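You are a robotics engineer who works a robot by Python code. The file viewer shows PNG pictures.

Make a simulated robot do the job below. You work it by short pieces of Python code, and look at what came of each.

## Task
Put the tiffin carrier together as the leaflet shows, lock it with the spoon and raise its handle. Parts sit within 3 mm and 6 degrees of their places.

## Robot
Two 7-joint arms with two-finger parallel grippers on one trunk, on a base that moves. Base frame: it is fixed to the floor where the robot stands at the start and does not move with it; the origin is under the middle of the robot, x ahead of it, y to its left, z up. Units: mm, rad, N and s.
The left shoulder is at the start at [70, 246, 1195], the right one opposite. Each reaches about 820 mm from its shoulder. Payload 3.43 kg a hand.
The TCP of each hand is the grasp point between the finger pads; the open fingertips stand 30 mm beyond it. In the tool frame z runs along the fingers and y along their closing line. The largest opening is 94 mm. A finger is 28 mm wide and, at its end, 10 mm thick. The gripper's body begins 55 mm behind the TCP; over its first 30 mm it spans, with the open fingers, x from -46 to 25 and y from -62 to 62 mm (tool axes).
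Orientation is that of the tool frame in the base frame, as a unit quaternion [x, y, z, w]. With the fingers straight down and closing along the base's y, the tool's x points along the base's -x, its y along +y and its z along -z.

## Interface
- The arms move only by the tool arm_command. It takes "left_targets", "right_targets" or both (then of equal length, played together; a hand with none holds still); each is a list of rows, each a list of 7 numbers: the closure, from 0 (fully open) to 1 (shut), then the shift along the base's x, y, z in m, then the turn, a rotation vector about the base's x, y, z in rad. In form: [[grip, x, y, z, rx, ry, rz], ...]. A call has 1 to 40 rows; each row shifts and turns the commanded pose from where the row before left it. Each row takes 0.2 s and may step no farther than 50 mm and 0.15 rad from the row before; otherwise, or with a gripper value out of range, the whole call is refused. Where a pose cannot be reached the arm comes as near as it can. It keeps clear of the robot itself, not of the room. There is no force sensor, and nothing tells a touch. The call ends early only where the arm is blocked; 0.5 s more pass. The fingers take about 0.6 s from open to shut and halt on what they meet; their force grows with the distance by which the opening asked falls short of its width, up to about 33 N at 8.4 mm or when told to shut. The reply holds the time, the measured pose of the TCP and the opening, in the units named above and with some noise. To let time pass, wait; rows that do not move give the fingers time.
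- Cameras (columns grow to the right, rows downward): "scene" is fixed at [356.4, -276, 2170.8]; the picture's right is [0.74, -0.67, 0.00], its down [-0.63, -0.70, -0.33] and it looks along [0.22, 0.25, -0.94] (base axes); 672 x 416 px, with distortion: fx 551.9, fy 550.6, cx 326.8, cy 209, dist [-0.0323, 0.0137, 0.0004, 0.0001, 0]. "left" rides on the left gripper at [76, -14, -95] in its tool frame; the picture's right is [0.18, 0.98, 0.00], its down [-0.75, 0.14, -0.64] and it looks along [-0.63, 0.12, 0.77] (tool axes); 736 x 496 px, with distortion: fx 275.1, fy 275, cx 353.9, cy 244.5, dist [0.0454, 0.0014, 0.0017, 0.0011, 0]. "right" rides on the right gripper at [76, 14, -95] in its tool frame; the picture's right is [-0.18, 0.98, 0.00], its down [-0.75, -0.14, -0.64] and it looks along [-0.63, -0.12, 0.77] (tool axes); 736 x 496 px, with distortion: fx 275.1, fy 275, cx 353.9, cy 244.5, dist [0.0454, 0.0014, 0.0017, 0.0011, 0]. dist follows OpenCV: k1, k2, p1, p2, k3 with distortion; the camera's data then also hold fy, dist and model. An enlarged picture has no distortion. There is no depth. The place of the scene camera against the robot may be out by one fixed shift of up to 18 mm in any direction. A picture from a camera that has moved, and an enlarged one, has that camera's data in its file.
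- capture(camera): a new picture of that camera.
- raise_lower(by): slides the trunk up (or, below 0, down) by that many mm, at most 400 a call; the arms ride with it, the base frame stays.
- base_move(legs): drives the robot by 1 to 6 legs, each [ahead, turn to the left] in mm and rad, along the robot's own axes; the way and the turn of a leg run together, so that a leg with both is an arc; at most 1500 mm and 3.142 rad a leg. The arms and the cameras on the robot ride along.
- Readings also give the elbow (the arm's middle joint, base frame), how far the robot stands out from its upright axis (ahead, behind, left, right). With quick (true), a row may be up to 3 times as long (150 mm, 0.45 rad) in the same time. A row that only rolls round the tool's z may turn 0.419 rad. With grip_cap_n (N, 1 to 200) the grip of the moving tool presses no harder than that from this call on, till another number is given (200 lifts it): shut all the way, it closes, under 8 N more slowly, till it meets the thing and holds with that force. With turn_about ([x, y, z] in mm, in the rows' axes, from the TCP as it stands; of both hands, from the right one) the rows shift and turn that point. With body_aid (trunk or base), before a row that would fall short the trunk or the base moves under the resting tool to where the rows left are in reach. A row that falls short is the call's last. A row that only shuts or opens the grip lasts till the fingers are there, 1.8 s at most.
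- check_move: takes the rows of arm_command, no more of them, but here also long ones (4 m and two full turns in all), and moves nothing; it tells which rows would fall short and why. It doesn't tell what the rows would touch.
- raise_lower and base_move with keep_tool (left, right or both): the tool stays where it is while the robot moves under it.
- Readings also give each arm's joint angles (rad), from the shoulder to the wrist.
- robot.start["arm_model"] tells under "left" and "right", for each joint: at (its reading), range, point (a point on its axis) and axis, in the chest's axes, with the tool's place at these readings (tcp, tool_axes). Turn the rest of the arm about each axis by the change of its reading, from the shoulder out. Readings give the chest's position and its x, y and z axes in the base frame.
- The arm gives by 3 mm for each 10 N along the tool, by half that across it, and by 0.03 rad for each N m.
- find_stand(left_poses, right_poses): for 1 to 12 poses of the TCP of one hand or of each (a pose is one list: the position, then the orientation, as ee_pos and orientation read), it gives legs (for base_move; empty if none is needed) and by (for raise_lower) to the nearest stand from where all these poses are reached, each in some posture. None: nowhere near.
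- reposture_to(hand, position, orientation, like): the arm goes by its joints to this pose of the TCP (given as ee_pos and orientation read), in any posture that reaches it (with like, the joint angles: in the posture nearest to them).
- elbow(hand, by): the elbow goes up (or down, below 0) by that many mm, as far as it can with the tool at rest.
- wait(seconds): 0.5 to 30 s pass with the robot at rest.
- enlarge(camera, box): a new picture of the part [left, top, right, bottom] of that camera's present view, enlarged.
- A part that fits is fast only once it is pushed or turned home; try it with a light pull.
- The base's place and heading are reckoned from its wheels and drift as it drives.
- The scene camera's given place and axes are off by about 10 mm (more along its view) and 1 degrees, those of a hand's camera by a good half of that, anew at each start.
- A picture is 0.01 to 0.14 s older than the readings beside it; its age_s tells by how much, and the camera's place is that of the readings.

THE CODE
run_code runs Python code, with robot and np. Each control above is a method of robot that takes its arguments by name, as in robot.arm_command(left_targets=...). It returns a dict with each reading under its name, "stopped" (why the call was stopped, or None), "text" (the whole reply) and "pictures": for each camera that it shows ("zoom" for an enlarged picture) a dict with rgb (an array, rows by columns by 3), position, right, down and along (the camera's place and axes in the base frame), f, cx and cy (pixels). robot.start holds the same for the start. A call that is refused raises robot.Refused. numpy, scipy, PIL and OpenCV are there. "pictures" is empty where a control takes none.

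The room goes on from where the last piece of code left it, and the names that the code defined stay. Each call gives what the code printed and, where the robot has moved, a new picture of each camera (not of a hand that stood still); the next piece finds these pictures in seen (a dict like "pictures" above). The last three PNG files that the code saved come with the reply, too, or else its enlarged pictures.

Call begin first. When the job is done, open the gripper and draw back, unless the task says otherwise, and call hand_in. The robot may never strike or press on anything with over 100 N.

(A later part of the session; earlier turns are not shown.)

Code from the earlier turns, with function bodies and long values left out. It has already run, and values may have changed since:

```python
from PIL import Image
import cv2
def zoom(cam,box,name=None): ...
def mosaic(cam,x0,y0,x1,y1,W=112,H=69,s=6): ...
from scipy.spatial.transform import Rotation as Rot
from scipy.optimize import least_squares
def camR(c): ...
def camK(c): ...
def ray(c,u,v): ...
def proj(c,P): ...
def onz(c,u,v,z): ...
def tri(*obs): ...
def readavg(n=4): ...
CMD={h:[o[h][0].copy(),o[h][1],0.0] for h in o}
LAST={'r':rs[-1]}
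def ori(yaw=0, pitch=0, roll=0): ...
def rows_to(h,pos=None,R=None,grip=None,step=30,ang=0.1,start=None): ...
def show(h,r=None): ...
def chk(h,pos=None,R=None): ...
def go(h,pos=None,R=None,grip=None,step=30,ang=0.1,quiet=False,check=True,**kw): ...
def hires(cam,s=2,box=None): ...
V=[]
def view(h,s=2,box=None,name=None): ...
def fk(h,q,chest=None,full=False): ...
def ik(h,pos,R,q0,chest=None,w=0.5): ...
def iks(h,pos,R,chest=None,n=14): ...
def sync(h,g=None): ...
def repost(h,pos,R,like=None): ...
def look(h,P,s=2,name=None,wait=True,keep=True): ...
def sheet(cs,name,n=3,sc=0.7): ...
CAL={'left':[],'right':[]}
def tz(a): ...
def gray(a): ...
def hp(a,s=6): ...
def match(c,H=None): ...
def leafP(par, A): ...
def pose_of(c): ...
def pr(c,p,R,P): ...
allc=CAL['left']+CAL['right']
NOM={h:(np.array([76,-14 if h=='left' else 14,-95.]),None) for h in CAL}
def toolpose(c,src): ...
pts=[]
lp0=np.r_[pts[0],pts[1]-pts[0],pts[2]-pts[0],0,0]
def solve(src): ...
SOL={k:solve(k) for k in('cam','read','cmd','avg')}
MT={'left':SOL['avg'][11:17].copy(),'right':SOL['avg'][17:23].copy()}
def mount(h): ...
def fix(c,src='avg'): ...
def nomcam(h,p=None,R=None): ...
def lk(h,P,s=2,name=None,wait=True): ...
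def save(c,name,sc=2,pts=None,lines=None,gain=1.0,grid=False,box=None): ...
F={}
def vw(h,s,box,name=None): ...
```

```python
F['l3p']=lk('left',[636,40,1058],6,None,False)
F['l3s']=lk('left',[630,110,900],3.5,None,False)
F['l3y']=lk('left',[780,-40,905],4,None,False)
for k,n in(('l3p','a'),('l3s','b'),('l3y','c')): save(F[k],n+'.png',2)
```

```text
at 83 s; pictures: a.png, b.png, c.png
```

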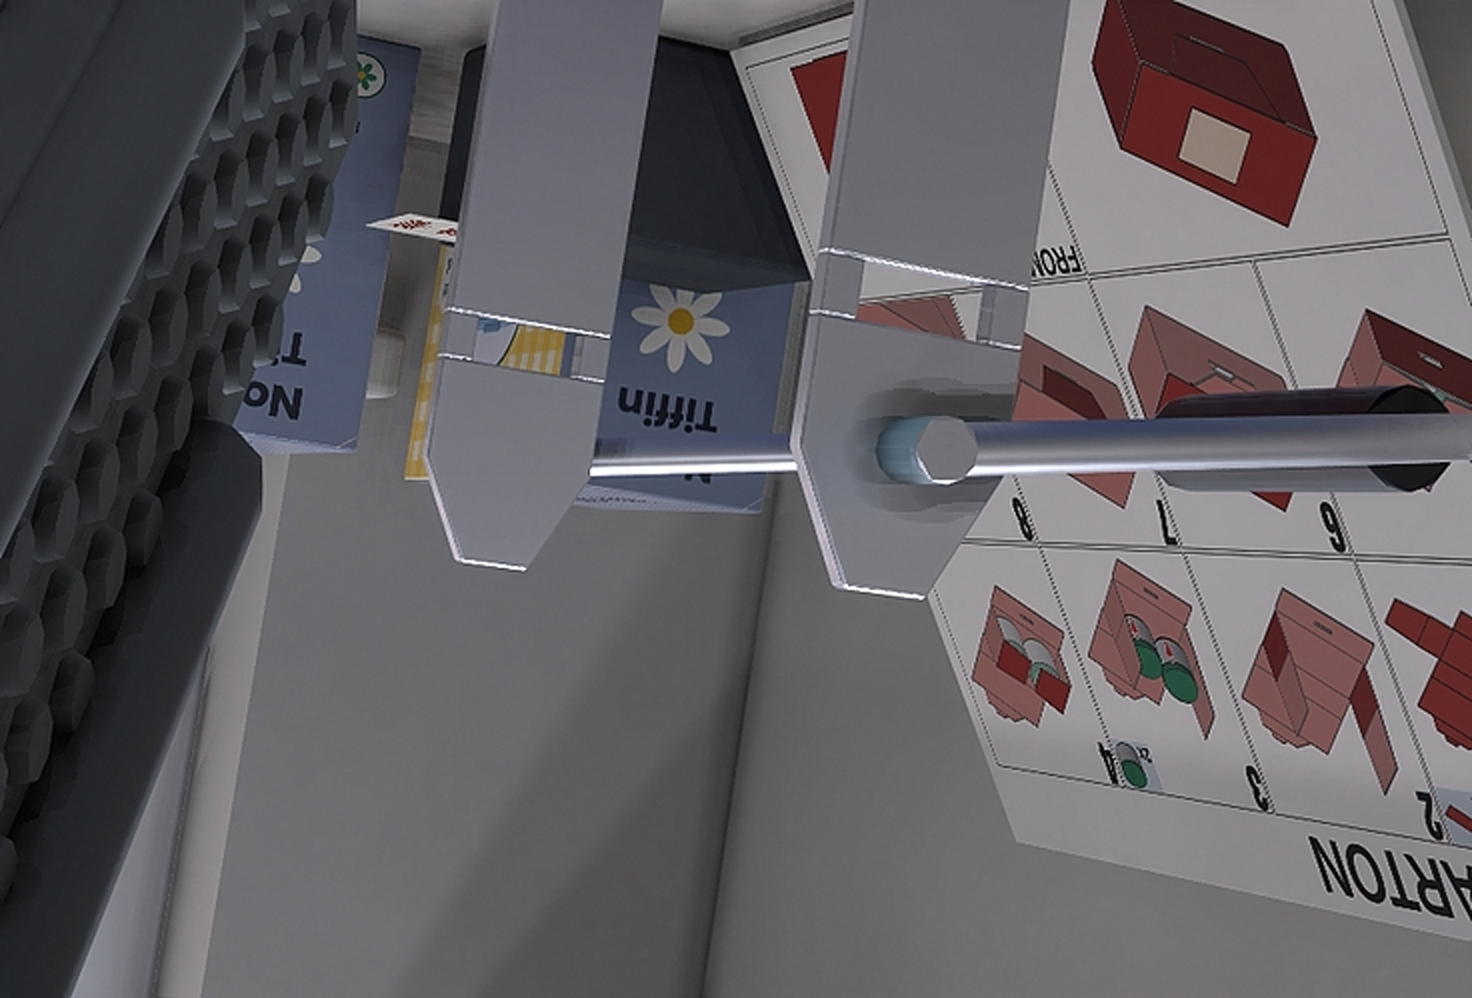

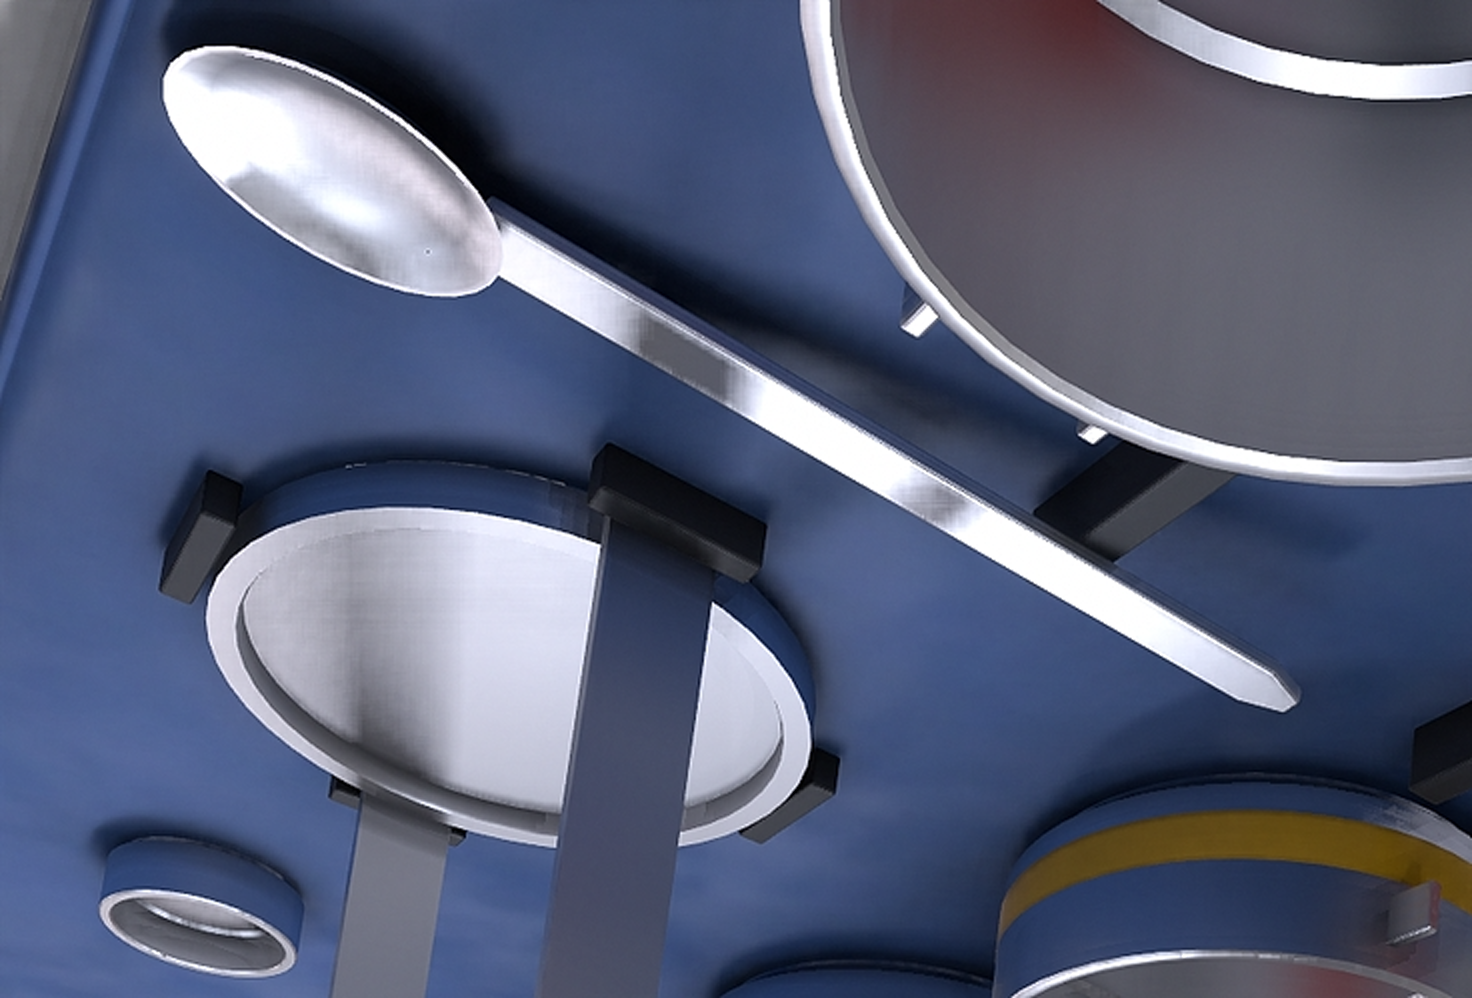

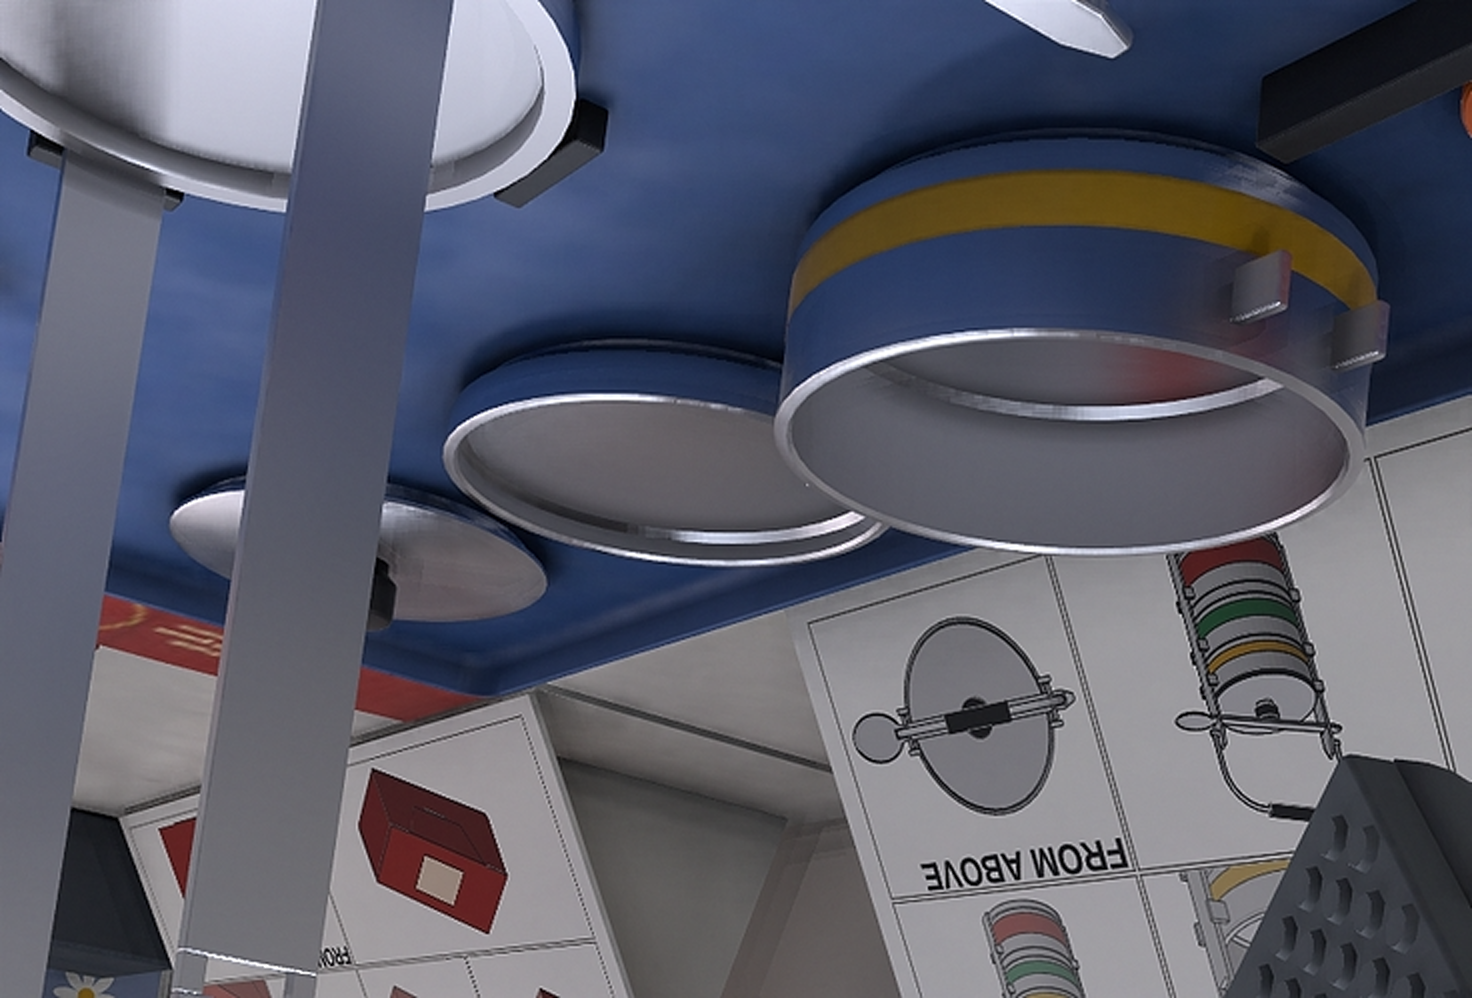

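```python
go('left',[600,280,1130],ori(-60,35),quiet=True)
go('left',[620,320,1180],ori())
go('right',[690,-170,1120],ori(0,0)); F['r2']=vw('right',3,[170,0,640,250],'a.png')
go('right',[580,-240,1120],ori(55,35),quiet=True)
go('right',[580,-210,1050],ori(65,45)); F['r3']=vw('right',2.2,[60,0,680,330],'b.png')
F['r3p']=lk('right',[636,-20,1058],5,None,False); save(F['r3p'],'c.png',2)
```

```text
left pos [ 621.   320.1 1181. ] err [1.  0.1 1. ] rot err deg [ 0.   -0.23  0.11] open 94.0 stopped None
right pos [ 692.2 -169.  1119.9] err [ 2.2  1.  -0.1] rot err deg [0.11 0.23 0.  ] open 93.7 stopped None
right pos [ 579.5 -210.2 1050.2] err [-0.5 -0.2  0.2] rot err deg [-0.08 -0.02  0.33] open 93.7 stopped None
at 94 s; pictures: scene, right, left, a.png, b.png, c.png
```

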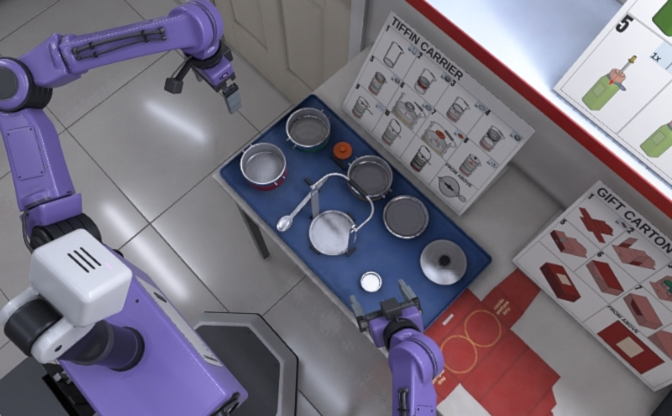

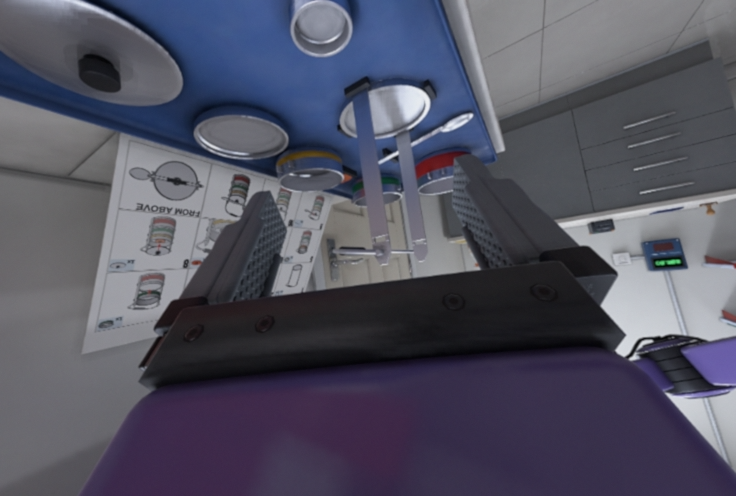

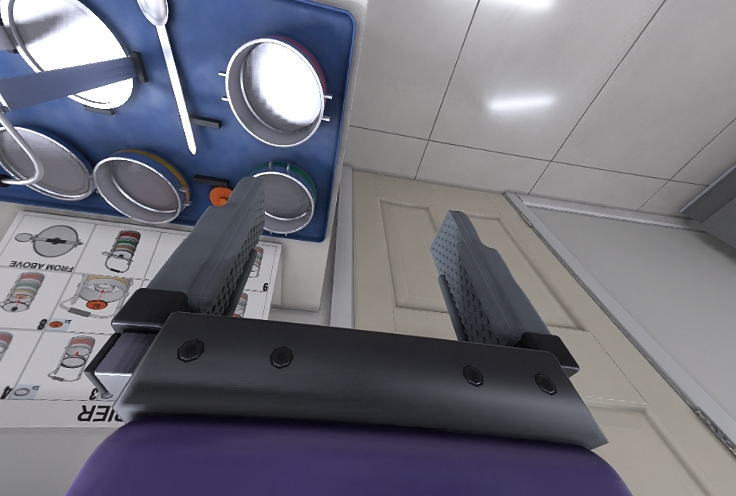

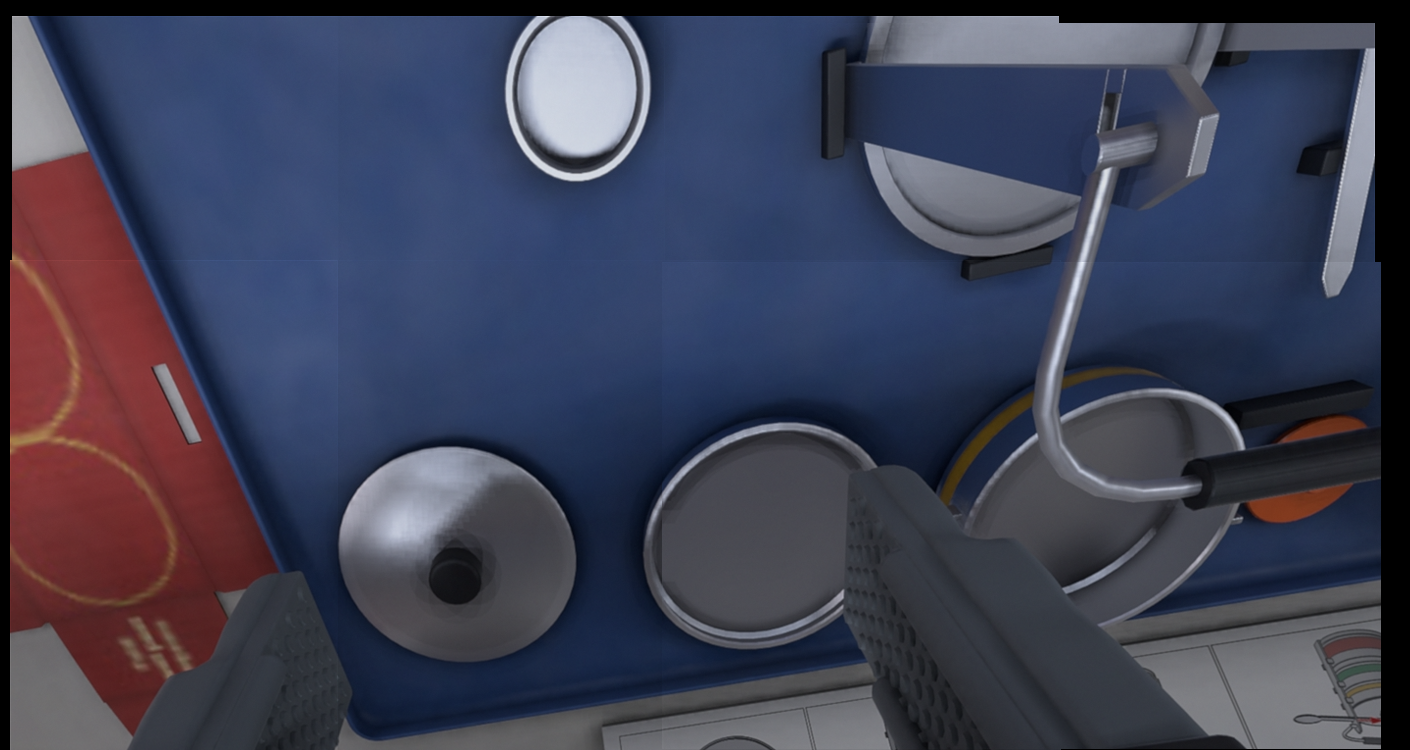

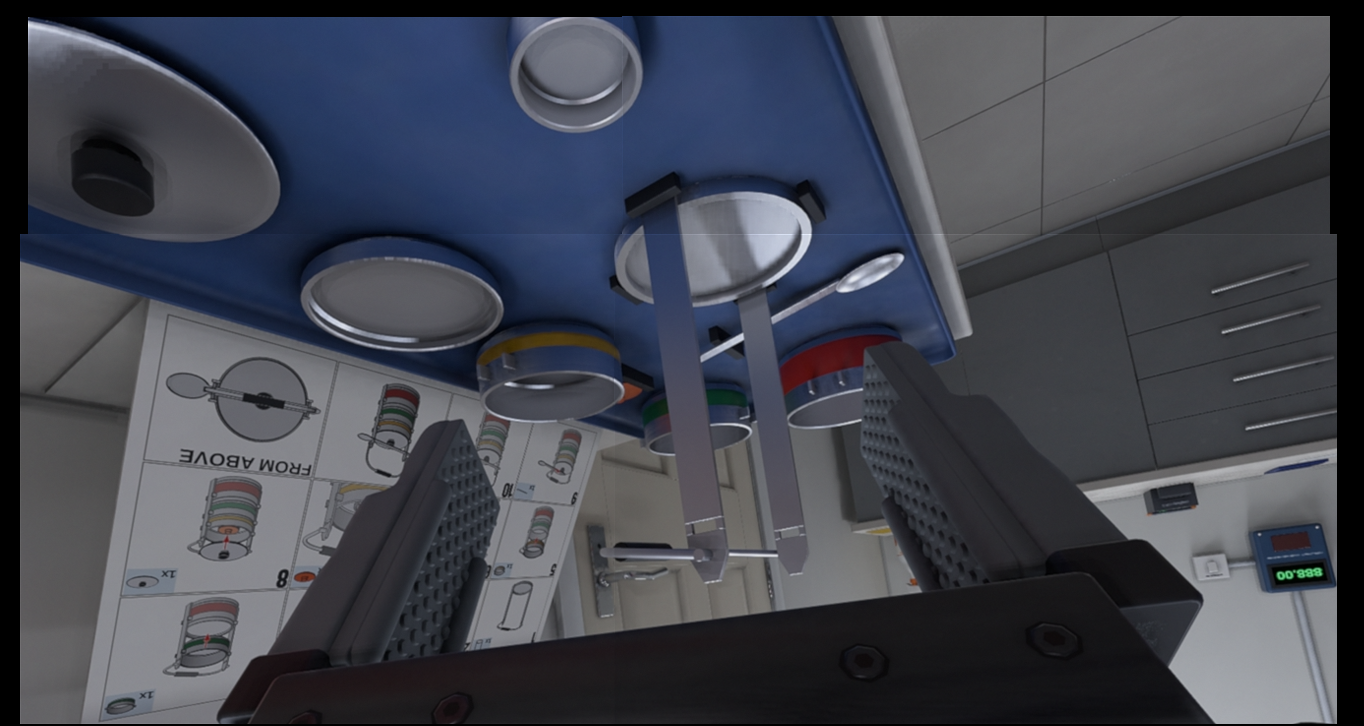

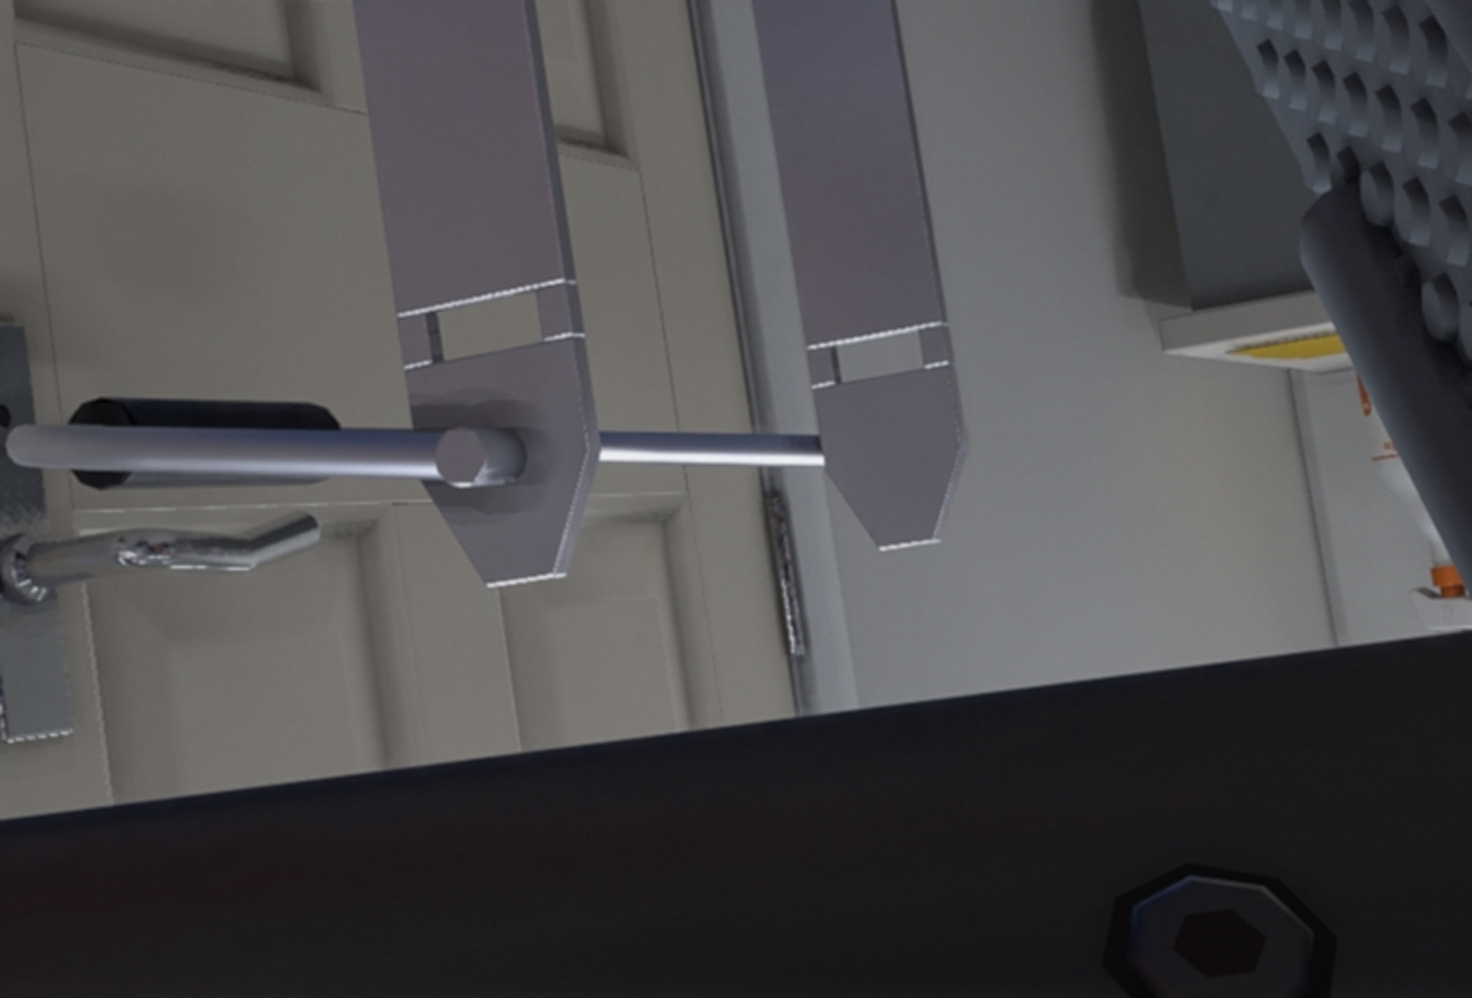

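```python
from scipy.ndimage import map_coordinates
def circ(p,n=180,a0=0,a1=360):
    a=np.radians(np.linspace(a0,a1,n)); 
    P=np.c_[p[3]*np.cos(a),p[3]*np.sin(a),0*a]
    if len(p)>4: P=Rot.from_rotvec(np.radians([p[4],p[5],0])).apply(P)
    return P+p[:3]
def dist2curve(uv,pts):
    d=np.linalg.norm(pts[:,None]-uv[None],axis=2); j=np.clip(d.argmin(1),1,len(uv)-2)
    t=uv[j+1]-uv[j-1]; t/=np.linalg.norm(t,axis=1)[:,None]
    e=pts-uv[j]; return e[:,0]*t[:,1]-e[:,1]*t[:,0]
def fitc(obs,p0,free=None,verbose=True):
    p0=np.array(p0,float); free=list(range(len(p0))) if free is None else free
    def f(x):
        p=p0.copy();p[free]=x; C=circ(p,724,-1,361)
        return np.concatenate([dist2curve(proj(c,C),np.array(pts,float)) for c,pts in obs if len(pts)])
    s=least_squares(f,p0[free],loss='soft_l1',f_scale=1.0,diff_step=1e-5); p=p0.copy();p[free]=s.x
    return p,np.sqrt(np.mean(s.fun**2)),len(s.fun)
def edgepts(c,p,w=4,pol=-1,thr=8,a0=0,a1=360,n=90):
    g=cv2.GaussianBlur(gray(c['rgb']).astype(np.float32),(0,0),0.8)
    uv=proj(c,circ(p,n,a0,a1)); q=np.array(p,float);q[3]+=1; uo=proj(c,circ(q,n,a0,a1))
    t=proj(c,circ(p,n,a0+.5,a1+.5))-uv; t/=np.linalg.norm(t,axis=1)[:,None]; nn=np.c_[t[:,1],-t[:,0]]; nn*=np.sign(((uo-uv)*nn).sum(1))[:,None]
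    s=np.arange(-w,w+.01,.25);out=[]
    for a,b in zip(uv,nn):
        if not(8<a[0]<g.shape[1]-8 and 8<a[1]<g.shape[0]-8): continue
        L=a+s[:,None]*b; v=map_coordinates(g,[L[:,1],L[:,0]],order=1)
        if v.min()<1: continue
        d=np.gradient(v)*4*pol if pol else np.abs(np.gradient(v)*4); j=d.argmax()
        if d[j]>thr and 0<j<len(s)-1: out.append(L[j])
    return np.array(out)
def refine(cs,p,free=None,ws=(4,2.5),pol=-1,thr=6):
    for w in ws:
        obs=[(c,edgepts(c,p,w,pol,thr)) for c in cs]; p,e,n=fitc(obs,p,free)
    return p,round(e,2),n
V0=fix(V[0])
OB={}
picks={
'red':[(F['l1'],[(1161,430),(1345,260),(1449,360),(1260,534)]),(F['l2'],[(528,60),(715,316),(905,60)]),(V0,[(667,230),(752,136),(839,230),(752,319)])],
'green':[(F['l2'],[(515,530),(645,419),(779,540),(650,659)]),(F['l3'],[(988,272),(1205,153),(1110,321)]),(V0,[(643,415),(710,362),(776,420)])],
'yellow':[(F['l1'],[(758,563),(861,650),(765,736),(655,645)]),(F['l3'],[(742,372),(825,346),(905,377),(825,408)]),(F['r3'],[(483,402),(550,371),(625,387),(550,421)])],
'plate':[(F['r2'],[(644,555),(780,422),(748,649)]),(F['r3'],[(301,295),(400,256),(503,312),(410,351)]),(F['l1'],[(406,560),(490,488),(621,600)])],
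'lid':[(F['r2'],[(339,550),(455,447),(576,560),(465,662)]),(F['l1'],[(108,465),(180,400),(349,540),(280,607)]),(F['r3'],[(280,190),(200,242)])],
'cup':[(F['l1'],[(288,150),(335,94),(420,185),(375,243)]),(F['r2'],[(506,90),(650,90),(577,182)]),(F['r3'],[(510,72),(643,75),(578,133)])],
'base':[(F['l1'],[(600,280),(733,136),(868,290),(738,434)]),(F['l3'],[(500,243),(580,207),(689,280),(600,313)]),(F['r3'],[(615,262),(812,230),(740,191)])],
'cap':[(F['l1'],[(895,665),(977,665),(936,699)]),(F['l2'],[(495,540),(448,586)]),(F['l3'],[(930,285),(962,305)])]}
init=dict(red=[612,238,940,52],green=[760,241,935,52],yellow=[786,42,930,52],plate=[788,-86,895,52],lid=[774,-227,895,52],cup=[614,-146,895,22],base=[633,3,890,52],cap=[795,149,890,22])
for k in picks:
    p,e,n=fitc(picks[k],init[k]); p2=refine([c for c,_ in picks[k]],p); OB[k]=p2[0]; print(k,p,round(e,2),p2)
a,b=F['l3p'],F['r3p']
h2=lambda u,v:((u+.5)/2-.5,(v+.5)/2-.5)
print('L post top -x corner',tri((a,*h2(838,586)),(b,*h2(940,541))))
print('L post top +x corner',tri((a,*h2(922,598)),(b,*h2(880,549))))
print('R post top -x corner',tri((a,*h2(460,561)),(b,*h2(561,575))))
print('R post top +x corner',tri((a,*h2(524,570)),(b,*h2(488,585))))
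```

```text
red [631.69 232.94 918.25  55.32] 0.63 (array([631.66, 232.54, 918.69,  54.96]), np.float64(0.62), 232)
green [780.95 234.14 909.95  54.86] 0.97 (array([781.42, 233.89, 909.78,  54.91]), np.float64(0.9), 235)
yellow [802.54  34.85 904.81  54.38] 0.91 (array([803.39,  33.91, 904.6 ,  54.83]), np.float64(0.7), 234)
plate [800.28 -95.73 880.44  55.11] 0.46 (array([800.25, -96.04, 880.6 ,  55.04]), np.float64(0.54), 225)
lid [ 787.05 -236.07  872.96   55.15] 0.68 (array([ 786.93, -236.44,  872.71,   55.23]), np.float64(0.81), 236)
cup [ 625.8  -152.55  880.83   23.77] 1.04 (array([ 625.65, -152.97,  880.65,   23.63]), np.float64(1.07), 246)
base [644.04  -2.67 874.3   57.13] 0.74 (array([643.98,  -3.04, 874.65,  56.9 ]), np.float64(0.61), 239)
cap [813.21 140.56 870.85  24.6 ] 0.95 (array([813.9 , 140.48, 870.4 ,  23.84]), np.float64(0.81), 207)
L post top -x corner (array([ 638.97,   57.5 , 1063.14]), [0.0, 0.0])
L post top +x corner (array([ 647.39,   56.97, 1063.11]), [0.0, 0.0])
R post top -x corner (array([ 640.37,  -61.36, 1063.54]), [0.2, 0.2])
R post top +x corner (array([ 648.4 ,  -62.05, 1063.52]), [0.2, 0.2])
at 94 s; pictures: none, as the robot has not moved
```

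```python
def ony(c,u,v,y):
    o,r=ray(c,u,v); return o+r*(y-o[1])/r[1]
print('L outer face')
for n,uv in dict(edge_m=(828,252),edge_p=(1028,288),slot_lo_m=(863,259),slot_lo_p=(996,283),slot_hi_m=(857,319),slot_hi_p=(991,344),sh_m=(803,440),top_m=(843,586),top_p=(922,598),piv=(905,450)).items(): print(n,ony(a,*h2(*uv),58.7))
print('R inner face')
for n,uv in dict(edge_m=(451,311),edge_p=(610,337),slot_lo_m=(479,317),slot_lo_p=(585,334),slot_hi_m=(474,360),slot_hi_p=(581,378),top_m=(462,561),top_p=(524,570)).items(): print(n,ony(a,*h2(*uv),-60.2))
print('R outer face')
for n,uv in dict(edge_p=(398,315),edge_m=(563,281),slot_lo_p=(426,310),slot_lo_m=(537,287),slot_hi_p=(432,363),slot_hi_m=(544,342),top_p=(488,585),top_m=(556,575)).items(): print(n,ony(b,*h2(*uv),-63.2))
print('L inner face')
for n,uv in dict(edge_p=(808,347),edge_m=(940,324),slot_lo_p=(831,344),slot_lo_m=(918,328),slot_hi_p=(836,383),slot_hi_m=(924,368)).items(): print(n,ony(b,*h2(*uv),55.7))
print('pivot L end',tri((a,*h2(947,451)),(F['l1'],962,503)),'pivot R end',tri((b,*h2(461,457)),(F['l1'],427,411)))
print('grip ends',tri((F['l1'],762,668),(a,*h2(1410,438)),(V0,347,393)),tri((F['l1'],602,648),(b,*h2(102,443)),(F['r2'],1196,484)))
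print('spoon tip',tri((F['l2'],356,360),(F['l3s'],*h2(1290,705)),(F['r2'],1333,296)))
print('spoon neck',tri((F['l1'],991,224),(F['l3s'],*h2(503,248)),(V0,556,117)))
print('spoon end',tri((F['l1'],1021,87),(F['l3s'],*h2(170,65)),(V0,548,26)))
print('rest',tri((F['l1'],1028,478),(F['l2'],459,261)),tri((F['l1'],1029,463),(F['l2'],461,243)))
print('rest2',tri((F['l1'],969,633),(F['l2'],459,491)),tri((F['l1'],882,620),(F['l2'],339,472)))
print('red lugs',tri((F['l1'],1166,348),(V0,658,196)),tri((F['l1'],1138,409),(V0,654,237),(F['l2'],502,116)),tri((F['l1'],1447,403),(V0,850,232),(F['l2'],929,104)),tri((F['l1'],1409,461),(V0,837,271),(F['l2'],902,200)))
print('green lugs',tri((F['l2'],638,395),(F['l1'],1158,576),(F['l3'],1034,194)),tri((F['l2'],703,405),(F['l1'],1205,583),(F['l3'],1112,155)))
print('yellow lugs',tri((F['l2'],322,500),(F['l3y'],*h2(1282,305))),tri((F['l2'],329,554),(F['l3y'],*h2(1380,356))))
print('lid knob top',tri((F['r2'],455,582),(F['r3'],112,190),(F['l1'],214,526)))
print('cap knob top',tri((F['l1'],938,673),(V0,599,417),(F['l3'],976,296)))
```

```text
L outer face
edge_m [ 632.92   58.7  1034.03]
edge_p [ 652.65   58.7  1033.7 ]
slot_lo_m [ 636.28   58.7  1034.03]
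slot_lo_p [ 649.41   58.7  1033.82]
slot_hi_m [ 636.55   58.7  1039.43]
slot_hi_p [ 649.78   58.7  1039.41]
sh_m [ 633.2    58.7  1050.86]
top_m [ 638.94   58.7  1063.08]
top_p [ 646.62   58.7  1063.15]
piv [ 642.93   58.7  1050.25]
R inner face
edge_m [ 634.27  -60.2  1034.6 ]
edge_p [ 653.86  -60.2  1034.35]
slot_lo_m [ 637.67  -60.2  1034.72]
slot_lo_p [ 650.73  -60.2  1034.52]
slot_hi_m [ 637.9   -60.2  1039.89]
slot_hi_p [ 651.08  -60.2  1039.88]
top_m [ 640.27  -60.2  1063.73]
top_p [ 647.83  -60.2  1063.79]
R outer face
edge_p [ 653.82  -63.2  1033.99]
edge_m [ 634.57  -63.2  1034.01]
slot_lo_p [ 650.47  -63.2  1034.07]
slot_lo_m [ 637.53  -63.2  1034.07]
slot_hi_p [ 650.64  -63.2  1039.66]
slot_hi_m [ 637.64  -63.2  1039.75]
top_p [ 647.81  -63.2  1063.31]
top_m [ 640.04  -63.2  1063.31]
L inner face
edge_p [ 652.74   55.7  1033.63]
edge_m [ 633.6    55.7  1033.81]
slot_lo_p [ 649.35   55.7  1033.8 ]
slot_lo_m [ 636.72   55.7  1033.8 ]
slot_hi_p [ 649.51   55.7  1039.33]
slot_hi_m [ 636.78   55.7  1039.4 ]
pivot L end (array([ 643.15,   68.3 , 1050.59]), [0.5, 0.5]) pivot R end (array([ 644.77,  -72.37, 1050.84]), [0.6, 0.6])
grip ends (array([ 717.03,   25.34, 1037.49]), [0.2, 0.5, 0.5]) (array([ 718.06,  -27.35, 1037.77]), [0.7, 0.6, 0.2])
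spoon tip (array([734.92, 111.59, 884.33]), [0.6, 0.9, 0.4])
spoon neck (array([596.82,  97.04, 870.77]), [0.7, 0.5, 1.0])
spoon end (array([552.63,  92.58, 868.75]), [0.3, 0.2, 0.4])
rest (array([694.94, 149.32, 875.44]), [0.2, 0.2]) (array([689.73, 148.94, 870.19]), [0.4, 0.4])
rest2 (array([785.49, 149.85, 875.76]), [0.2, 0.2]) (array([785.41,  99.6 , 877.61]), [0.3, 0.3])
red lugs (array([620.37, 169.65, 913.09]), [0.0, 0.0]) (array([645.14, 169.99, 911.98]), [0.2, 0.3, 0.4]) (array([618.07, 295.18, 912.9 ]), [0.2, 0.4, 0.3]) (array([642.86, 295.12, 913.83]), [0.1, 0.5, 0.4])
green lugs (array([721.21, 221.08, 905.12]), [0.6, 2.1, 2.1]) (array([720.58, 246.04, 904.98]), [0.6, 2.2, 2.6])
yellow lugs (array([787.34,  99.46, 900.98]), [0.9, 0.9]) (array([811.57, 100.11, 901.58]), [1.1, 1.1])
lid knob top (array([ 787.45, -236.72,  888.05]), [0.5, 1.0, 0.7])
cap knob top (array([812.81, 140.46, 878.55]), [0.4, 0.5, 0.5])
at 94 s; pictures: none, as the robot has not moved
```

```python
def gw(mm): return float(np.clip(1-mm/94,0,1))
go('right',[560,-190,1200],ori(85,55))
go('left',[560,200,1080],ori(0),grip=gw(24))
G1=lk('right',[560,200,1170],2)
def toolgrid(c,h,plane):
    p,R=CMD[h][:2]; L=[]
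    for a in range(-100,101,20):
        L.append(p+R.apply([[a,0,30],[a,0,-200]] if plane=='x' else [[0,a,30],[0,a,-200]]))
    for z in range(20,-201,-20):
        L.append(p+R.apply([[-100,0,z],[100,0,z]] if plane=='x' else [[0,-100,z],[0,100,z]]))
    return L
def rectify(c,o,ex,ey,rx,ry,s=4,name=None,grid=10,gain=1.0):
    X,Y=np.meshgrid(np.arange(rx[0],rx[1],1/s),np.arange(ry[0],ry[1],1/s))
    P=np.array(o)+X[...,None]*np.array(ex)+Y[...,None]*np.array(ey)
    Q=(P-c['position'])@camR(c).T; uv=Q[...,:2]/Q[...,2:]*c['f']+[c['cx'],c['cy']]
    im=cv2.remap(c['rgb'],uv[...,0].astype(np.float32),uv[...,1].astype(np.float32),cv2.INTER_CUBIC)
    im=np.clip(im*gain,0,255).astype(np.uint8)
    if grid:
        ov=im.copy()
        for a in range(int(np.ceil(rx[0]/grid))*grid,int(rx[1]),grid):
            x=int((a-rx[0])*s);cv2.line(ov,(x,0),(x,im.shape[0]),(0,255,0),1)
        for a in range(int(np.ceil(ry[0]/grid))*grid,int(ry[1]),grid):
            y=int((a-ry[0])*s);cv2.line(ov,(0,y),(im.shape[1],y),(0,255,0),1)
        im=cv2.addWeighted(im,.75,ov,.25,0)
        for a in range(int(np.ceil(rx[0]/grid))*grid,int(rx[1]),grid): cv2.putText(im,str(a),(int((a-rx[0])*s)-10,12),0,.4,(255,255,0),1,cv2.LINE_AA)
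        for a in range(int(np.ceil(ry[0]/grid))*grid,int(ry[1]),grid): cv2.putText(im,str(a),(0,int((a-ry[0])*s)+4),0,.4,(255,255,0),1,cv2.LINE_AA)
    if name: Image.fromarray(im).save(name)
    return im
p,R=CMD['left'][:2]; i1=rectify(G1,p,R.apply([1,0,0]),R.apply([0,0,1]),(-110,120),(-220,40),3.5,None,20,1.3)
go('left',[560,200,1080],ori(-90))
G2=lk('right',[560,200,1170],2)
p,R=CMD['left'][:2]; i2=rectify(G2,p,R.apply([0,1,0]),R.apply([0,0,1]),(-110,120),(-220,40),3.5,None,20,1.3)
Image.fromarray(np.hstack([i1,i2])).save('a.png'); print(LAST['r']['left_joint angles'])
```

```text
right pos [ 559.3 -189.2 1200.8] err [-0.7  0.8  0.8] rot err deg [ 0.05 -0.1  -0.26] open 93.7 stopped None
left pos [ 560.   200.1 1080.4] err [0.  0.1 0.4] rot err deg [0.   0.11 0.  ] open 23.8 stopped None
left pos [ 560.5  201.  1080.1] err [0.5 1.  0.1] rot err deg [ 0.08  0.41 -0.  ] open 23.8 stopped None
[2.072, 1.007, 1.272, 2.098, -0.67, -1.892, 0.084]
at 102 s; pictures: scene, right, left, a.png
```

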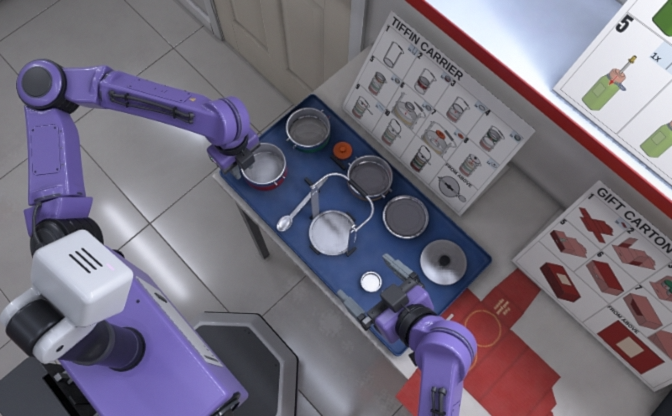

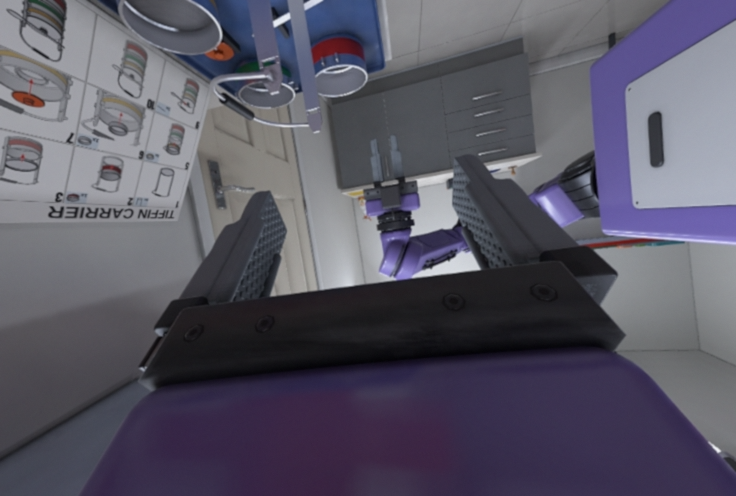

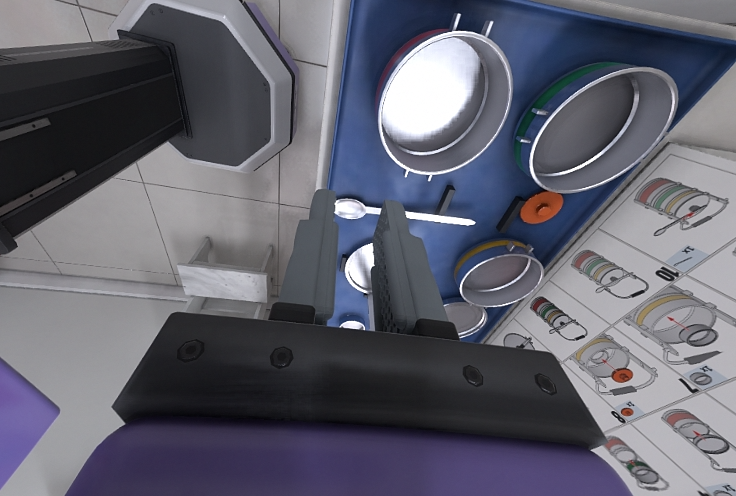

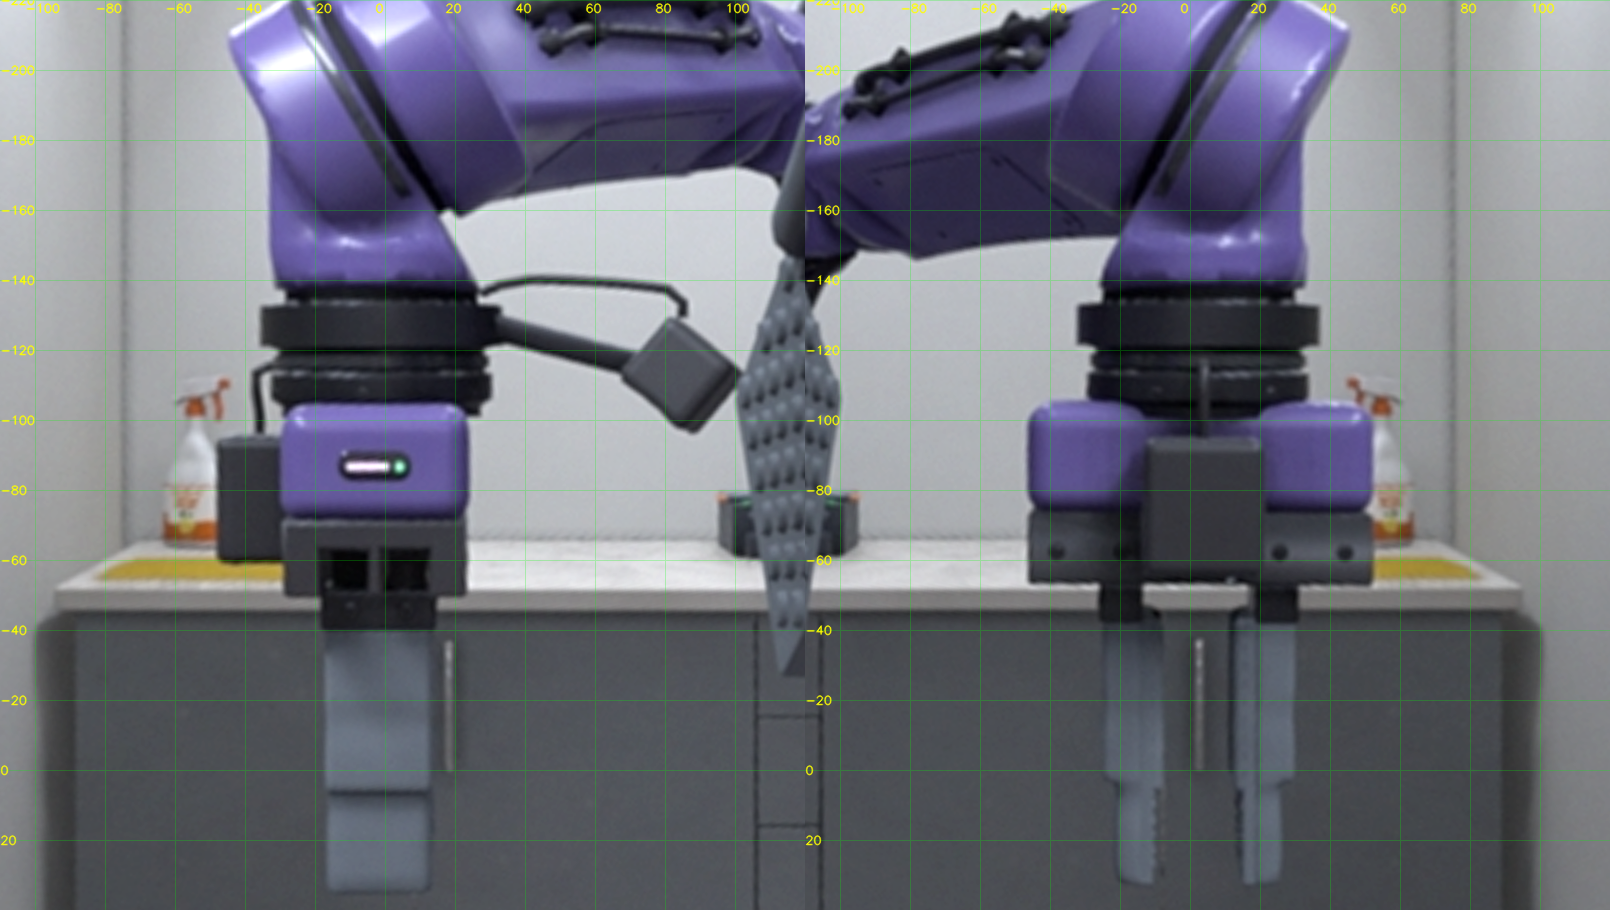

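```python
def rimpose(c,az,z,sgn=1,r=52.8):
    a=np.radians(az); return np.array([c[0]+r*np.cos(a),c[1]+r*np.sin(a),z]),ori(az-270 if sgn>0 else az-90)
p,R=rimpose(OB['red'],181,975); go('left',p,R)
c=vw('left',3,[220,20,600,340]); 
pt,Rt=c['T']
i1=rectify(c,pt+Rt.apply([14,0,0]),Rt.apply([0,1,0]),Rt.apply([0,0,1]),(-40,40),(-50,40),9,'a.png',10,1.5)
save(c,'b.png',1,lines=[circ(OB['red'])])
print(refine([c],OB['red'],[0,1],ws=(10,4,2.5)),refine([c],OB['red'],[0,1,2],ws=(10,4,2.5)),OB['red'])
```

```text
left pos [580.7 233.4 976.7] err [1.84 1.79 1.7 ] rot err deg [ 0.08 -0.08 -0.03] open 23.8 stopped None
(array([631.88, 231.07, 918.69,  54.96]), np.float64(0.41), 75) (array([631.8 , 231.1 , 918.88,  54.96]), np.float64(0.32), 75) [631.66 232.54 918.69  54.96]
at 104 s; pictures: scene, left, a.png, b.png
```

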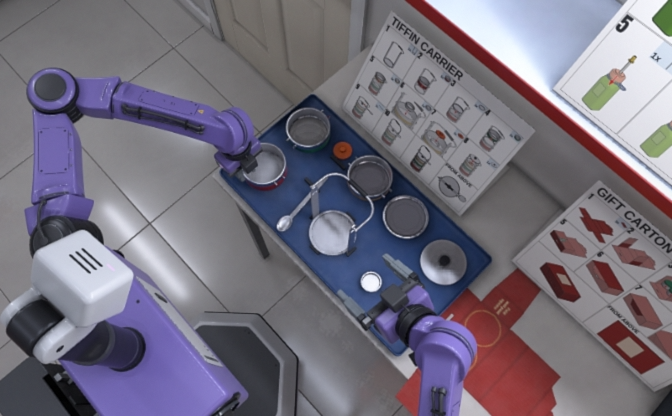

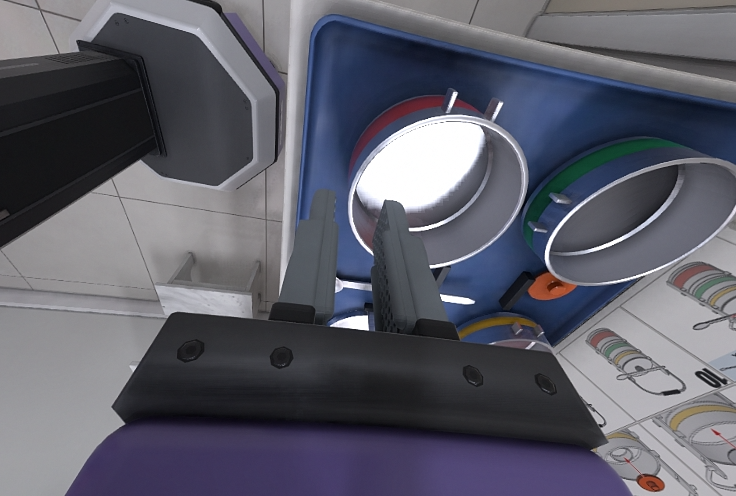

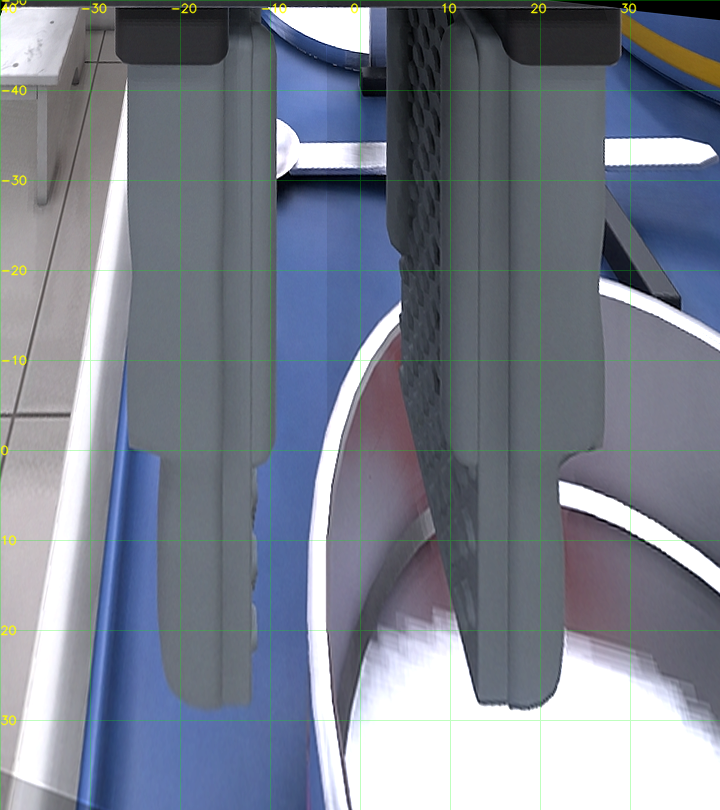

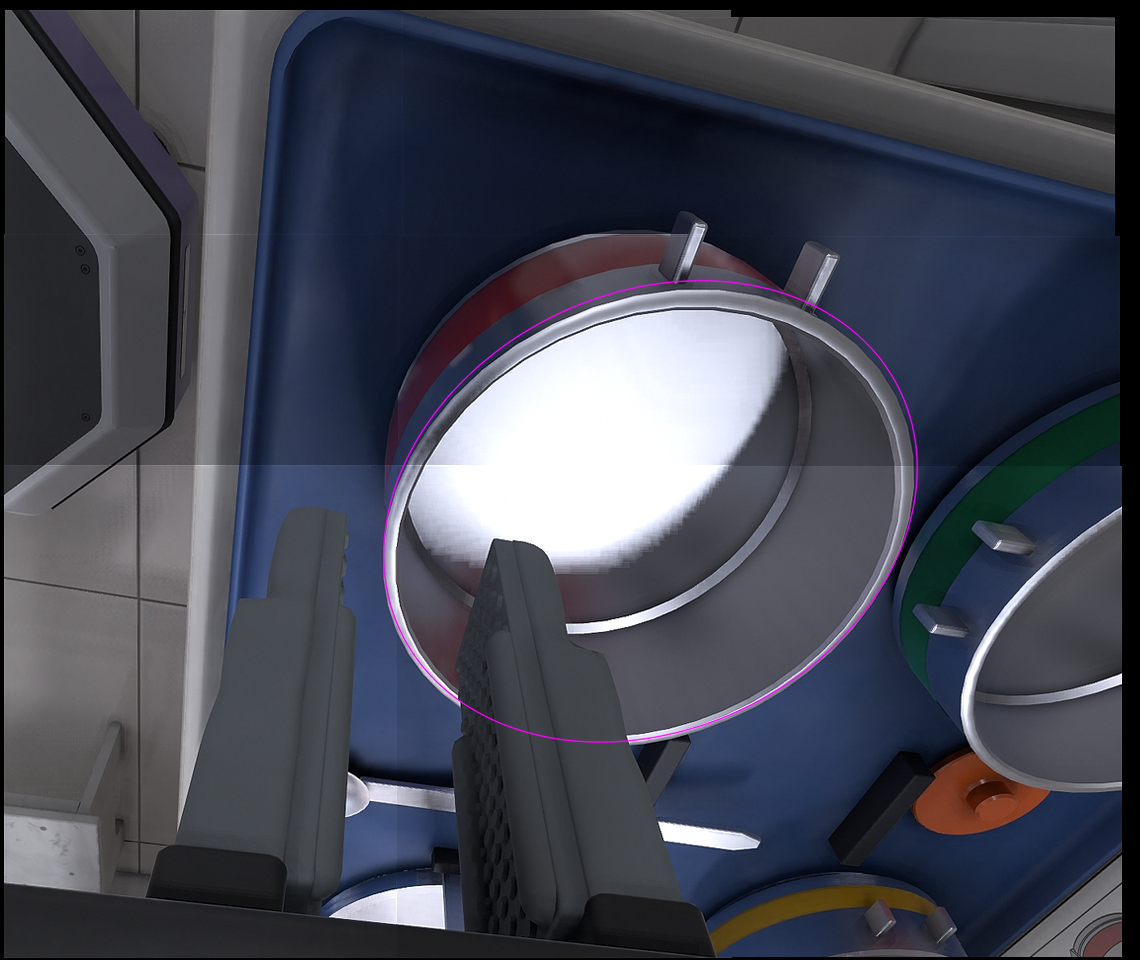

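```python
A=onz(c,700,222,913.5);B=onz(c,832,255,913.5); cc=np.array([631.85,231.1]); m=(A+B)/2
print(A,B,np.linalg.norm(A-B),np.degrees(np.arctan2(m[1]-cc[1],m[0]-cc[0])),np.linalg.norm(m[:2]-cc))
p,R=rimpose([631.8,231.5],181,923.7); go('left',p,R,step=12)
def grip(h,g,n=1,**kw):
    r=robot.arm_command(**{h+'_targets':[[float(g),0,0,0,0,0,0]]*n},**kw); LAST['r']=r; CMD[h][2]=g; show(h)
grip('left',gw(10)); grip('left',1.0,3)
c0=lk('left',[631.8,231.5,918],2.6,'a.png')
go('left',p+[0,0,25],step=8)
c1=lk('left',[631.8,231.5,943],2.6,'b.png')
def intool(c):
    pt,Rt=c['T']; d=dict(c); d['position']=Rt.inv().apply(c['position']-pt)
    for k in('right','down','along'): d[k]=Rt.inv().apply(c[k])
    return d
print(refine([c0],[631.8,231.5,918.7,55,0.01,0.01],[0,1,2,4,5],ws=(12,6,3)))
print(refine([c1],[631.8,231.5,943.2,55,0.01,0.01],[0,1,2,4,5],ws=(12,6,3)))
```

```text
[618.38 293.99 913.5 ] [643.13 293.94 913.5 ] 24.748814897943365 90.99746743701759 62.87172691495763
left pos [580.3 230.7 925.1] err [1.29 0.12 1.4 ] rot err deg [ 0.    0.   -0.03] open 23.8 stopped None
left pos [580.3 230.6 924.9] err [1.29 0.02 1.2 ] rot err deg [ 0.    0.   -0.03] open 9.9 stopped None
left pos [581.4 232.2 925.7] err [2.39 1.62 2.  ] rot err deg [ 0.    0.   -0.03] open 5.3 stopped None
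left pos [579.5 232.2 950.2] err [0.49 1.62 1.5 ] rot err deg [ 0.08  0.08 -0.03] open 5.2 stopped None
(array([633.46, 231.57, 918.58,  55.  ,  -0.08,  -0.2 ]), np.float64(0.78), 49)
(array([633.  , 232.06, 942.26,  55.  ,   0.1 ,  -0.23]), np.float64(0.72), 51)
at 110 s; pictures: scene, left, a.png, b.png
```

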